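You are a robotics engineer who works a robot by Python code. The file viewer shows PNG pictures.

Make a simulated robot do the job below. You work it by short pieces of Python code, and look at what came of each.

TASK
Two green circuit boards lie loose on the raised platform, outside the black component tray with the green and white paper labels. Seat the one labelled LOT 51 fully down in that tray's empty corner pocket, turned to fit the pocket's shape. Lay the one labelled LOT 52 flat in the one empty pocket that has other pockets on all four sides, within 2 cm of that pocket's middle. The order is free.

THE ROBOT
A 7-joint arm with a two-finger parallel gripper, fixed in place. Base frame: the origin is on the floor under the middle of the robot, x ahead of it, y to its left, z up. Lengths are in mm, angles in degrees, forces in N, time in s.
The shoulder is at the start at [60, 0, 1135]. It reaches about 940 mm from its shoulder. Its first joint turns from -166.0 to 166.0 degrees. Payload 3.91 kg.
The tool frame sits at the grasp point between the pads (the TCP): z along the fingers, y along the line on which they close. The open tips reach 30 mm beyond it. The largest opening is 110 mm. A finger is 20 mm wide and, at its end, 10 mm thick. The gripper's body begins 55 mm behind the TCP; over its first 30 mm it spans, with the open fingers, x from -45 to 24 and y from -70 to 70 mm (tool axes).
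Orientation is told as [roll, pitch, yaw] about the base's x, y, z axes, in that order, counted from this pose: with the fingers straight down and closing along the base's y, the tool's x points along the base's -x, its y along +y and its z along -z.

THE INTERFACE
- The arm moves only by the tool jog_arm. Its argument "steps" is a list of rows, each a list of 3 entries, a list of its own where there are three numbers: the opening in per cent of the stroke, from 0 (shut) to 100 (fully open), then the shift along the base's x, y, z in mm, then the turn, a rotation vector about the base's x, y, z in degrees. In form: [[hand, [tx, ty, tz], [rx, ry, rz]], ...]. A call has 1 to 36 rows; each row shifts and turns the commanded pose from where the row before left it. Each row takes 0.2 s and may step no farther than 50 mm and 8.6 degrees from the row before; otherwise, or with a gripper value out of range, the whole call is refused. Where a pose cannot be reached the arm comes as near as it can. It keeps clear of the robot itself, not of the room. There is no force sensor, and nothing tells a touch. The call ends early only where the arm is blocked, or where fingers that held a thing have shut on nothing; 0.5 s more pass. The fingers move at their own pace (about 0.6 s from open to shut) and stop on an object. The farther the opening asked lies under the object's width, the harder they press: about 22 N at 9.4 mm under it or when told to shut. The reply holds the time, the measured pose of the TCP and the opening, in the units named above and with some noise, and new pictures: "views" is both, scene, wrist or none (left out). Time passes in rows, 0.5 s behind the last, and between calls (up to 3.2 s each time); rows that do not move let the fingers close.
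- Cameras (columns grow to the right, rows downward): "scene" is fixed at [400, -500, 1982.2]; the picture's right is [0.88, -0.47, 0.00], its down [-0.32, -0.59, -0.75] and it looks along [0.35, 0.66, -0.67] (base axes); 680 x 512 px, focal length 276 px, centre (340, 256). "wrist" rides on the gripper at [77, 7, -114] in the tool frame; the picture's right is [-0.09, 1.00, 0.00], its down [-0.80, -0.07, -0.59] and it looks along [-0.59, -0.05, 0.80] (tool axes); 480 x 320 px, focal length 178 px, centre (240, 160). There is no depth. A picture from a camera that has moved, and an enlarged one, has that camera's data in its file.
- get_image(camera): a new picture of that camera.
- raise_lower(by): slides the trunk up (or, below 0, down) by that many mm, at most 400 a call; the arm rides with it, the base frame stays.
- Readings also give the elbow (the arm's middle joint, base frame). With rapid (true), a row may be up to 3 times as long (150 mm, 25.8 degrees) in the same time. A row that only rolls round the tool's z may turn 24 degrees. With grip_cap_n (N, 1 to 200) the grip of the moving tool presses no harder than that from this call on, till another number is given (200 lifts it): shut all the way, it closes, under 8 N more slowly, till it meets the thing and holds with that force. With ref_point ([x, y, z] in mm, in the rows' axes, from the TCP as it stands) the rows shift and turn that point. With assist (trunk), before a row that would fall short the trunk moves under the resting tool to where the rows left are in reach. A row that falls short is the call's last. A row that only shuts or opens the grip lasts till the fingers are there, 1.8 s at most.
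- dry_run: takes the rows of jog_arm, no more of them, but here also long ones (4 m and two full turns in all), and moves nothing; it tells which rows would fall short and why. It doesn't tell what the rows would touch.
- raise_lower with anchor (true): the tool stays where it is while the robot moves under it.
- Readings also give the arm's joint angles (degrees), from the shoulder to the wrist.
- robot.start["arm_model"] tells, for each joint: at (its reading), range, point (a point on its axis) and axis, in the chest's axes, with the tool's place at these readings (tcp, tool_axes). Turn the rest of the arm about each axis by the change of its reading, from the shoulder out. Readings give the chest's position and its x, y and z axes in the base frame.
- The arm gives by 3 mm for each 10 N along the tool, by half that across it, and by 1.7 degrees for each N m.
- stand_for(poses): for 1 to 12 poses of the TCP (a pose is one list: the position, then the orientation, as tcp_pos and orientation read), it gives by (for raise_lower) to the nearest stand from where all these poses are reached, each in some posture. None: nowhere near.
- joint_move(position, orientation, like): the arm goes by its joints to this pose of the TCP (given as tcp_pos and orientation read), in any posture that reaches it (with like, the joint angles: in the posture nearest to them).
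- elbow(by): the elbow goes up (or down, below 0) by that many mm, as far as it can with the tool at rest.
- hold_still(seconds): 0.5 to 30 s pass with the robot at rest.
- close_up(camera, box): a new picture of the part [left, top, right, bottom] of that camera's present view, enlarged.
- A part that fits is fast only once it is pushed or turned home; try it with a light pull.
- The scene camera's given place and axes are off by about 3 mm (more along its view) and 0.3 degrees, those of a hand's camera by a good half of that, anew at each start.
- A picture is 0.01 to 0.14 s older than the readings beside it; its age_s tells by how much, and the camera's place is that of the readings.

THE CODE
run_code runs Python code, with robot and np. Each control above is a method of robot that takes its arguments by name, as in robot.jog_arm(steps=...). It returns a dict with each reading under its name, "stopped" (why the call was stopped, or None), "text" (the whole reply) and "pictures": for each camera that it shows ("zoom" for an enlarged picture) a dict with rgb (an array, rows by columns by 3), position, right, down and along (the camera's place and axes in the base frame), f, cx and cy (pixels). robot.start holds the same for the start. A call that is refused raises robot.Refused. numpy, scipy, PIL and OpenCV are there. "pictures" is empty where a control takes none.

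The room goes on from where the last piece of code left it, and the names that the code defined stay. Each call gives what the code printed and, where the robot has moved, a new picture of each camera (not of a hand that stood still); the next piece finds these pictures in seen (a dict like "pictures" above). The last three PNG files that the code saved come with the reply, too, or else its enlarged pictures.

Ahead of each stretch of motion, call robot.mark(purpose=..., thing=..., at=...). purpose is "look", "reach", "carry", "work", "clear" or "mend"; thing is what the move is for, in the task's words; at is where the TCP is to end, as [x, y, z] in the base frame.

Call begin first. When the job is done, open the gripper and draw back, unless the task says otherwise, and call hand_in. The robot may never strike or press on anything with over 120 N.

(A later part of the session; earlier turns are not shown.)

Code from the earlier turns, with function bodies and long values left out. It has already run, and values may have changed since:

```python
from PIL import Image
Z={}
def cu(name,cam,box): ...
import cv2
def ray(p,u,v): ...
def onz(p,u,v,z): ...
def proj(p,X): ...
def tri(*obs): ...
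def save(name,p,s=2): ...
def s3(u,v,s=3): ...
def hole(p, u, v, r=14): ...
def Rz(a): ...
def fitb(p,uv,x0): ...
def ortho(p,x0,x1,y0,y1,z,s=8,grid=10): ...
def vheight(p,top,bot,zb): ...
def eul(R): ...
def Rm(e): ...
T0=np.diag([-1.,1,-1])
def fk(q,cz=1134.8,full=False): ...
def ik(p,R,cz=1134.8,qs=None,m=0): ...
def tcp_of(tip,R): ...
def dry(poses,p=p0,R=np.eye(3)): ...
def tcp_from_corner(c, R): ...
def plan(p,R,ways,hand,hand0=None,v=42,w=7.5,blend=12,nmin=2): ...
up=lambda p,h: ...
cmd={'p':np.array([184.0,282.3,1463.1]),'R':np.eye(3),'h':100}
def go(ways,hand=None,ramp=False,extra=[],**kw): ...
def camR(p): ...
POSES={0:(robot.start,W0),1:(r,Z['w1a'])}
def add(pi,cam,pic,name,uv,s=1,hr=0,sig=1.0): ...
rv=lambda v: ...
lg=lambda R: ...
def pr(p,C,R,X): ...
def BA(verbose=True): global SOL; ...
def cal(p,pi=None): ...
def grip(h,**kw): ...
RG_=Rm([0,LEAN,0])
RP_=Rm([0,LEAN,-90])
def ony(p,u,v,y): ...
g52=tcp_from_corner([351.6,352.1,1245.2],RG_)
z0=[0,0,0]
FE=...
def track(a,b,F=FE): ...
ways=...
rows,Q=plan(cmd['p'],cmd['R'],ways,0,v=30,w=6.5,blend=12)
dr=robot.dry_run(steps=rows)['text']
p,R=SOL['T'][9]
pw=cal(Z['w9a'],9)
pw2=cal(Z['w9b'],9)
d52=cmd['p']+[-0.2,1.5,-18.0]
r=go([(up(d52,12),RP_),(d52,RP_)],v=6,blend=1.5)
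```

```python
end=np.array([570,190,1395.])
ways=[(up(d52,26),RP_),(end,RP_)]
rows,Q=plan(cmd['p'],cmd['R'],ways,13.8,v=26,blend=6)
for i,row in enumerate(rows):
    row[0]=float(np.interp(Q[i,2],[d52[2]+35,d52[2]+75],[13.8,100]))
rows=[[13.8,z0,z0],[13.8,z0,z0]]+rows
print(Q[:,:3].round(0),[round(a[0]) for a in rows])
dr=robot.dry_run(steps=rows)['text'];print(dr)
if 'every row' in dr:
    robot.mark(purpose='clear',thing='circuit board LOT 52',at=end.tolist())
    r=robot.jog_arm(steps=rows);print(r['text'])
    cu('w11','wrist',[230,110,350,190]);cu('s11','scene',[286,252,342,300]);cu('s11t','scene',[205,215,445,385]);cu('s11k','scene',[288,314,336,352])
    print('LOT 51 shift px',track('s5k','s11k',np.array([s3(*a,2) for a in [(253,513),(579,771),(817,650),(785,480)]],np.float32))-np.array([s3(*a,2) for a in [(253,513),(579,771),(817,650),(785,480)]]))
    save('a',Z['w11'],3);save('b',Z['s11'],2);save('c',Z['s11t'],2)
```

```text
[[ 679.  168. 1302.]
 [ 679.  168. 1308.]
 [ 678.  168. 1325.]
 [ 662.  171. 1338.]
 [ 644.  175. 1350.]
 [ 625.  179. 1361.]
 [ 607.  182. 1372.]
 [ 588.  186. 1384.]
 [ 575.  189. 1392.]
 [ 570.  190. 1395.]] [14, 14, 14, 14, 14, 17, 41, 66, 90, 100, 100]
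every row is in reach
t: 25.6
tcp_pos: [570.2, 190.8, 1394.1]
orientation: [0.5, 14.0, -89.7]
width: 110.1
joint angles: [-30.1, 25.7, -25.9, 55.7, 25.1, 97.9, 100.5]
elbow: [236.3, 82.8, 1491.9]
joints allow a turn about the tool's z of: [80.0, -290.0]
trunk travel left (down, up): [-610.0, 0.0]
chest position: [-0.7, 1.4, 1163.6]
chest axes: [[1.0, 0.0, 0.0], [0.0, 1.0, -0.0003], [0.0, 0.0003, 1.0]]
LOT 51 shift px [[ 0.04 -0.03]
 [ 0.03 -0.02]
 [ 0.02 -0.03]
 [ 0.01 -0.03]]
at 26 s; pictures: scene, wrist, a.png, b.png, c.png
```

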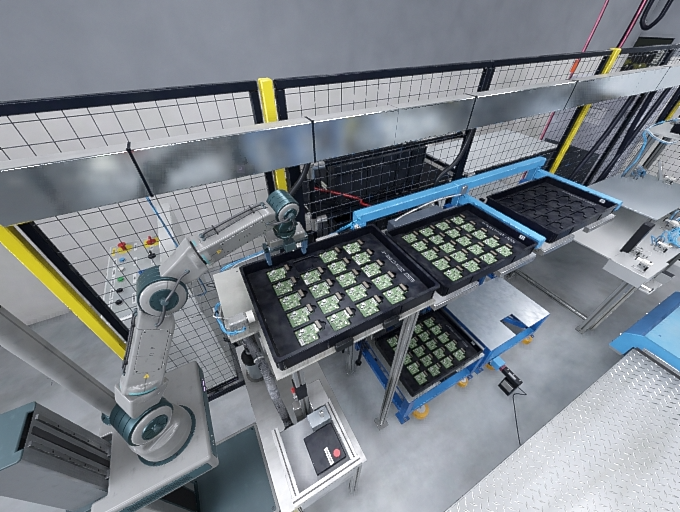

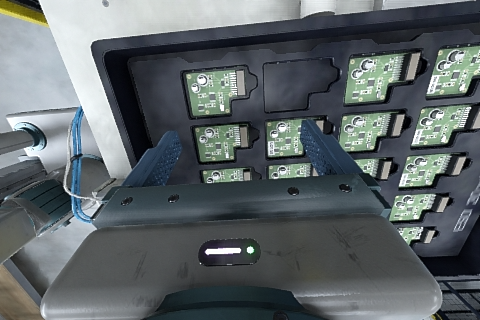

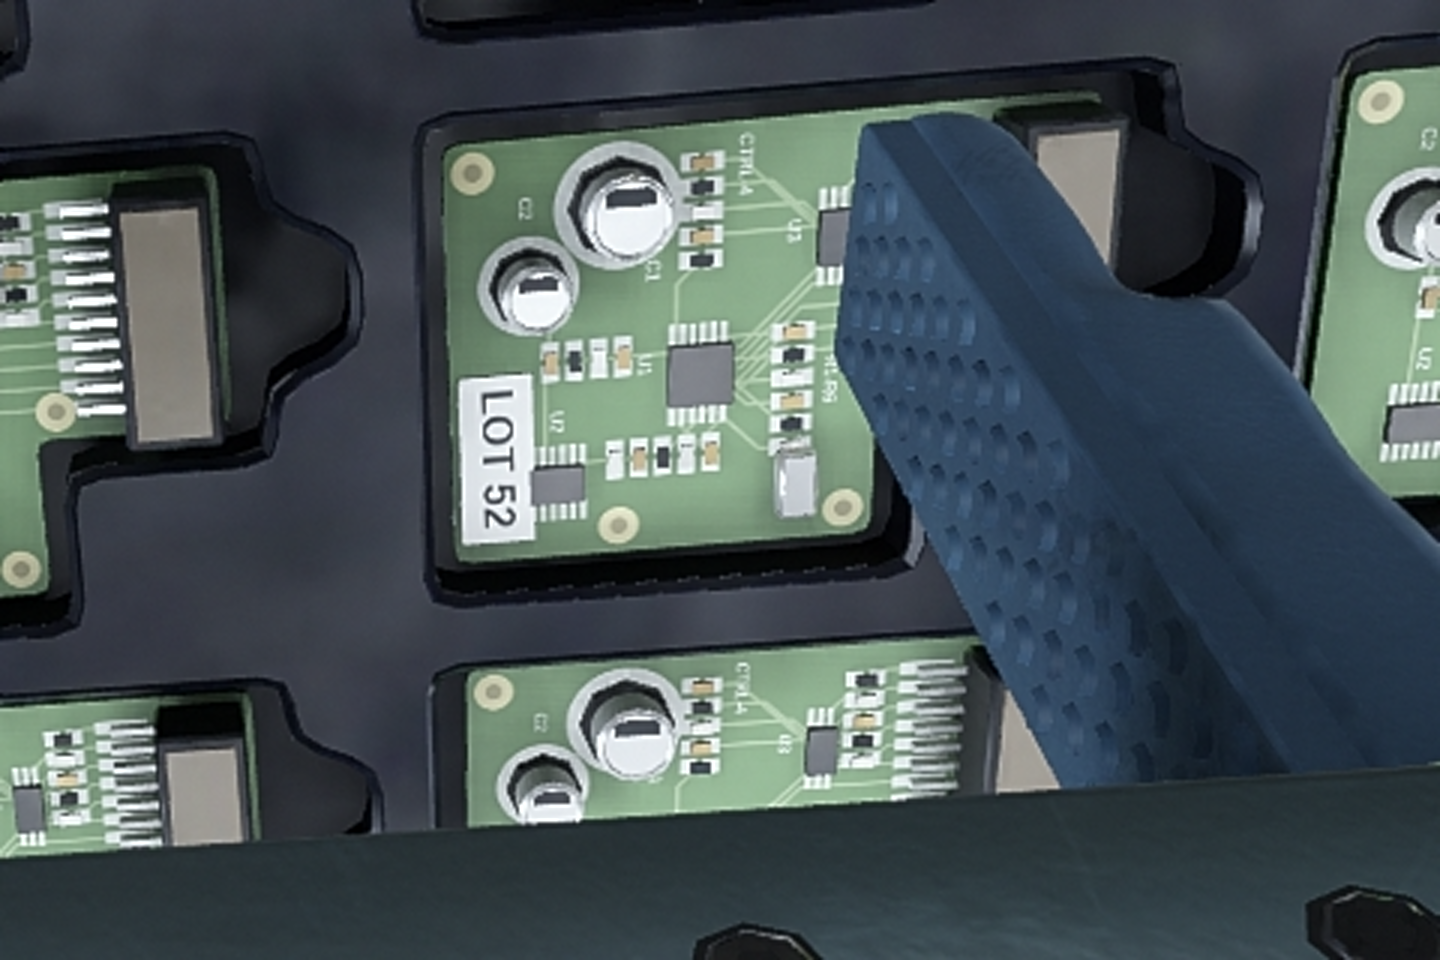

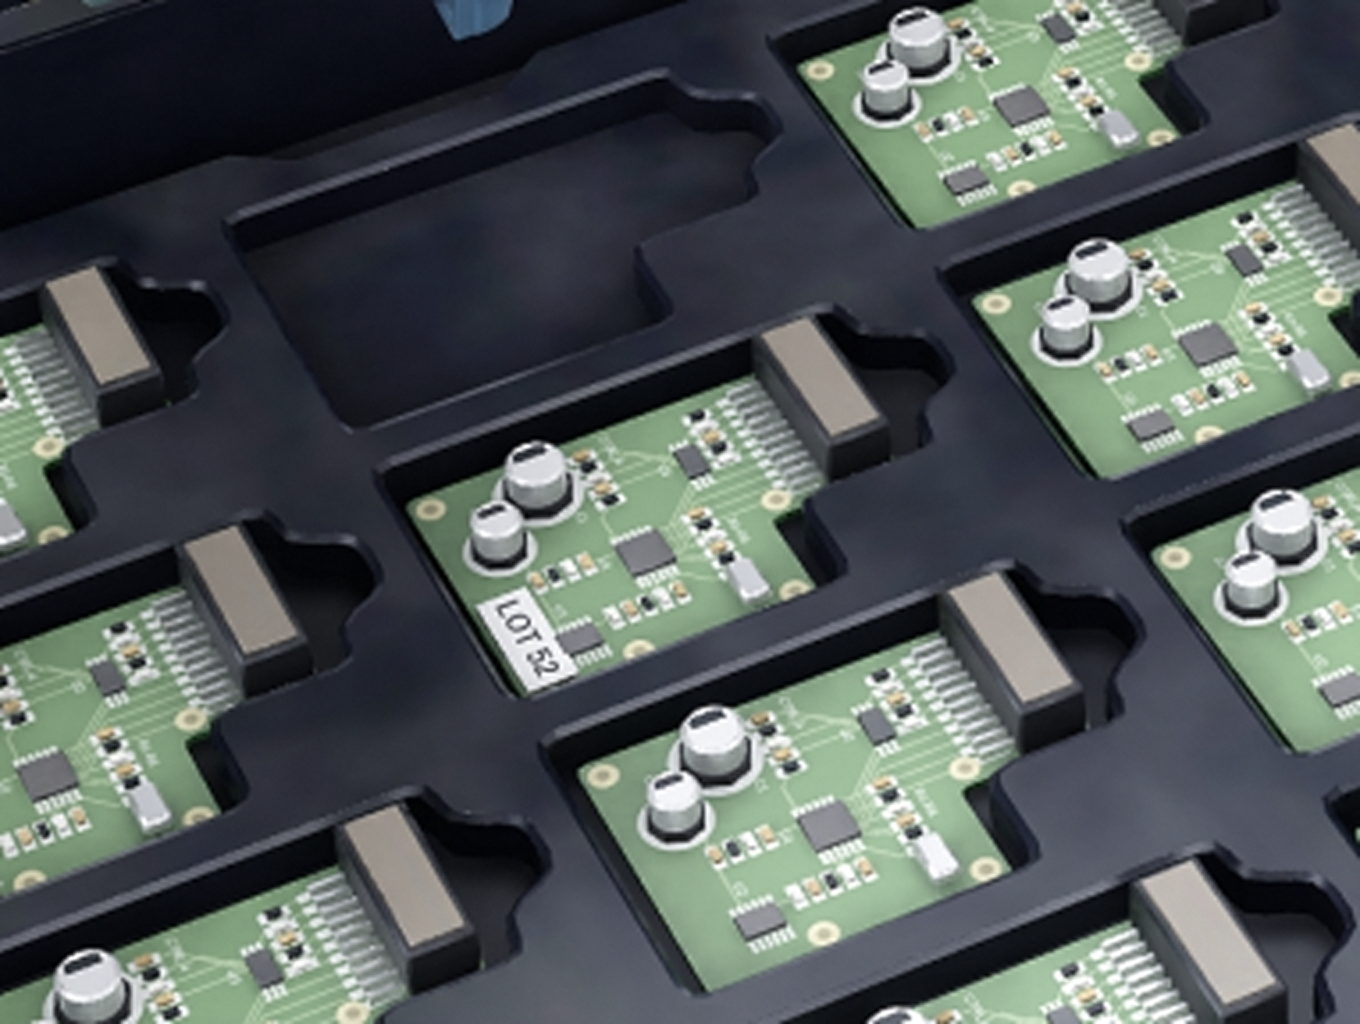

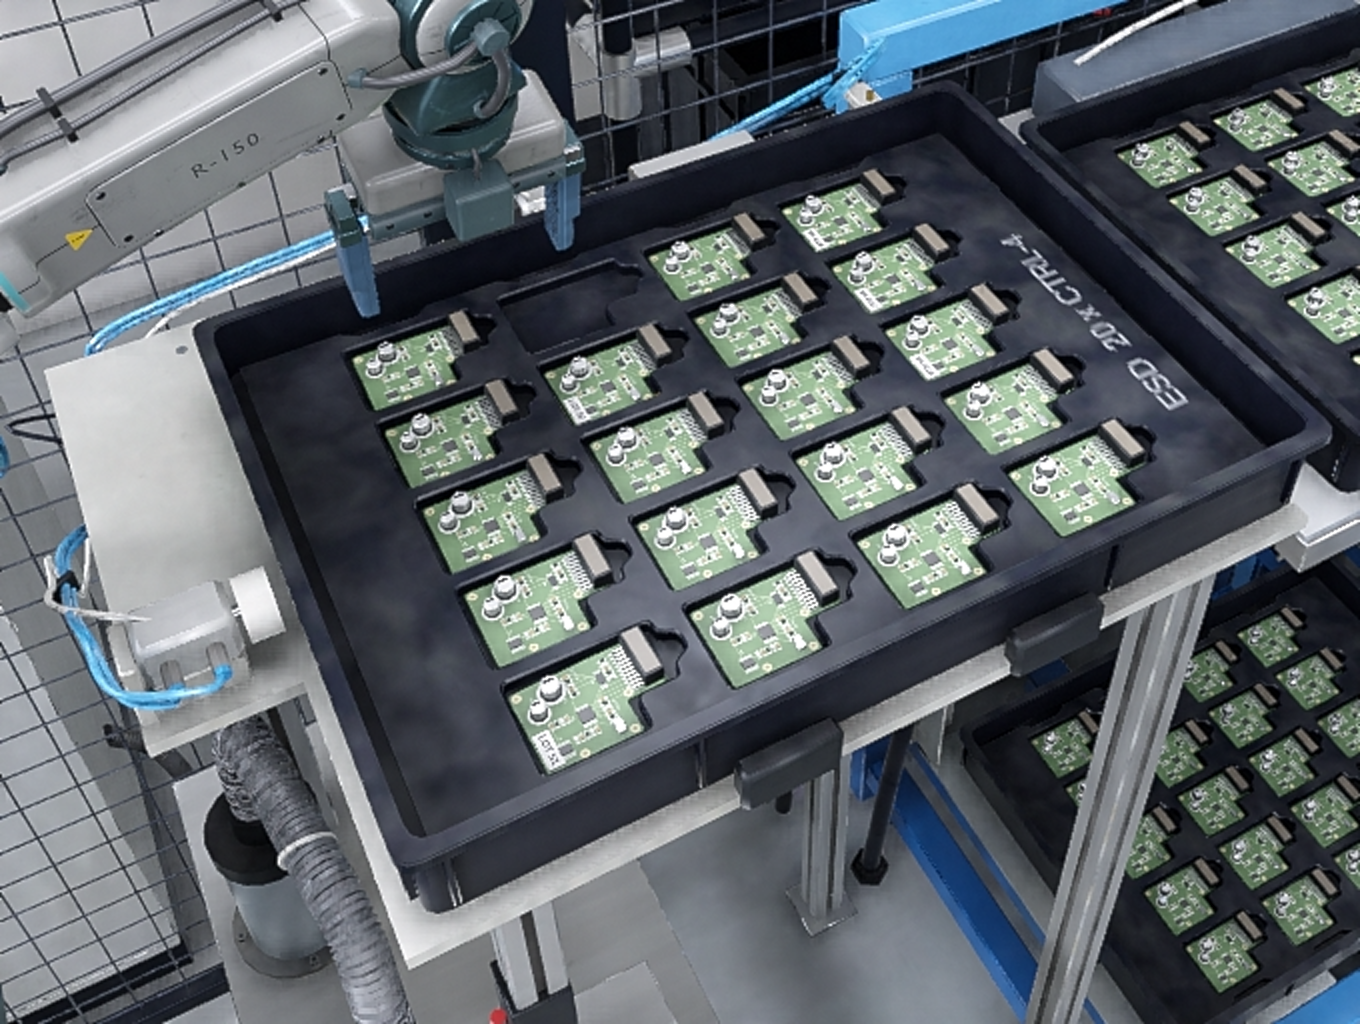

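```python
POSES[11]=(r,Z['w11'])
for n,a,b in [('Nh0',(430,509),(472,173)),('Nh1',(640,652),(618,525)),('Nh2',(795,591),(843,508)),('Nt0',(808,319),(1119,129)),('Dh0',(602,776),(493,692)),('Eh0',(995,303),(1381,102))]:
    add(11,'s','s11',n,a,2);add(11,'w','w11',n,b,3,0,.5)
BA(False)
for n in SOL['X']:
    if n[0] in 'NDEL' or n in('Ah0','Ah1','AU3'):print(n,SOL['X'][n])
import glob
fs=sorted(glob.glob('**/*wrist*.png',recursive=True));print(fs)
ims=[np.array(Image.open(f).convert('RGB'))[170:320,0:160] for f in fs]
ims=ims[-18:];ims+= [np.zeros_like(ims[0])]*(-len(ims)%6)
Image.fromarray(cv2.resize(np.vstack([np.hstack(ims[i:i+6]) for i in range(0,len(ims),6)]),None,fx=2,fy=2)).save('a.png')
```

```text
cost 55.74833752834261 n 198
[[ 0.16  4.24  0.61]
 [ 0.18 -0.07 -0.06]
 [ 1.03 -0.64  0.29]
 [-0.03 -0.09 -0.1 ]
 [ 1.46  1.75  0.15]
 [ 0.1  -0.1   0.19]
 [-0.21  0.83 -0.06]]
[[ 0.84 -0.27  0.22 -0.04  0.07 -0.  ]
 [-0.72  1.02 -0.15 -0.03 -0.09  0.05]
 [-0.79 -0.25 -0.98  0.01  0.03  0.01]
 [-0.36 -0.02 -0.51 -0.09 -0.    0.09]
 [-0.48  0.17 -0.23 -0.06  0.08 -0.09]
 [-0.05 -0.61  1.42 -0.05 -0.09 -0.05]
 [ 0.49 -0.31  0.69  0.05 -0.05 -0.03]]
[]
AU3 [ 550.99   34.8  1268.16]
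Ah0 [ 507.44   46.21 1267.23]
Ah1 [ 524.93   -0.75 1267.27]
Dh0 [ 613.33  115.58 1267.74]
Eh0 [ 718.9   184.52 1267.91]
Eh3 [ 771.47  158.41 1267.51]
LU3 [ 548.55  -36.4  1267.79]
Lh0 [ 504.76  -26.5  1267.35]
Lh1 [ 523.84  -72.76 1267.33]
Lt0 [ 576.58  -22.99 1278.99]
Lt3 [ 567.64  -23.13 1278.53]
Nh0 [ 612.    184.85 1267.77]
Nh1 [ 629.77  137.95 1267.47]
Nh2 [ 658.23  138.11 1267.74]
Nt0 [ 683.98  186.11 1278.57]
['pics/000_wrist.png', 'pics/001_wrist.png', 'pics/020_wrist.png', 'pics/037_wrist.png', 'pics/058_wrist.png', 'pics/060_wrist.png', 'pics/061_wrist.png', 'pics/062_wrist.png', 'pics/063_wrist.png', 'pics/064_wrist.png', 'pics/069_wrist.png', 'pics/077_wrist.png', 'pics/081_wrist.png', 'pics/087_wrist.png', 'pics/093_wrist.png', 'pics/099_wrist.png', 'pics/103_wrist.png', 'pics/110_wrist.png', 'pics/117_wrist.png', 'pics/122_wrist.png', 'pics/129_wrist.png']
at 26 s; pictures: a.png
```

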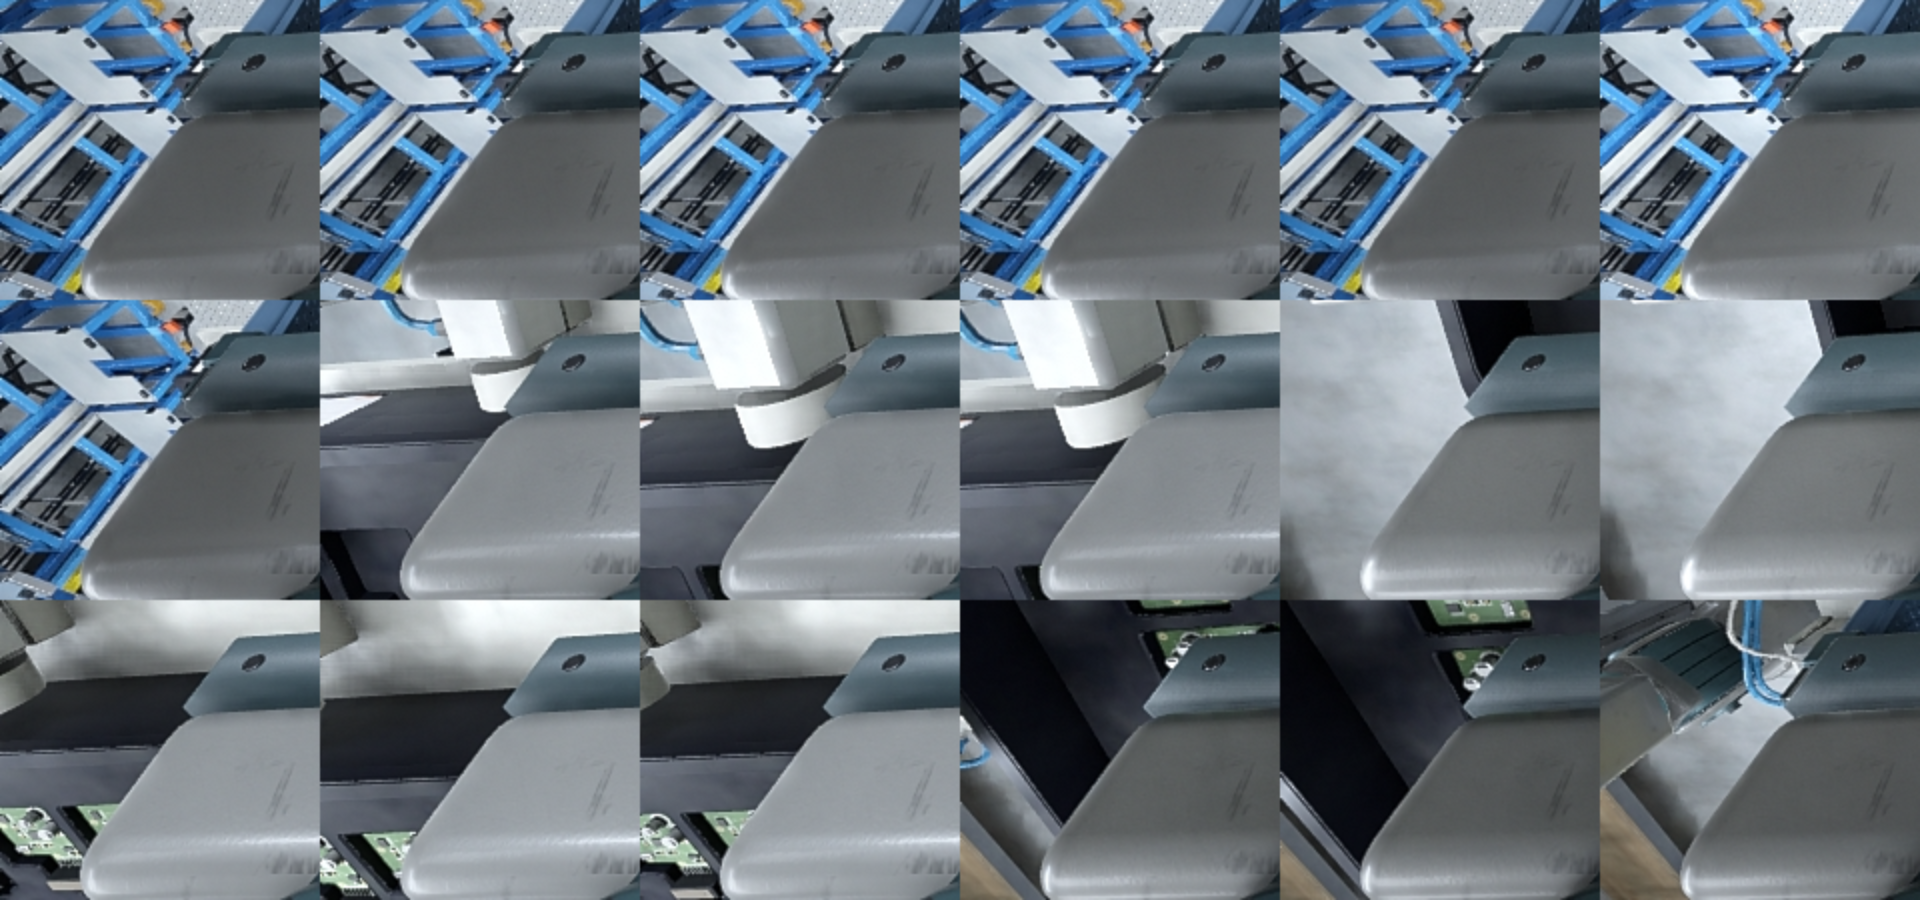

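Request:
hand_in()

```text
Handed in.
```

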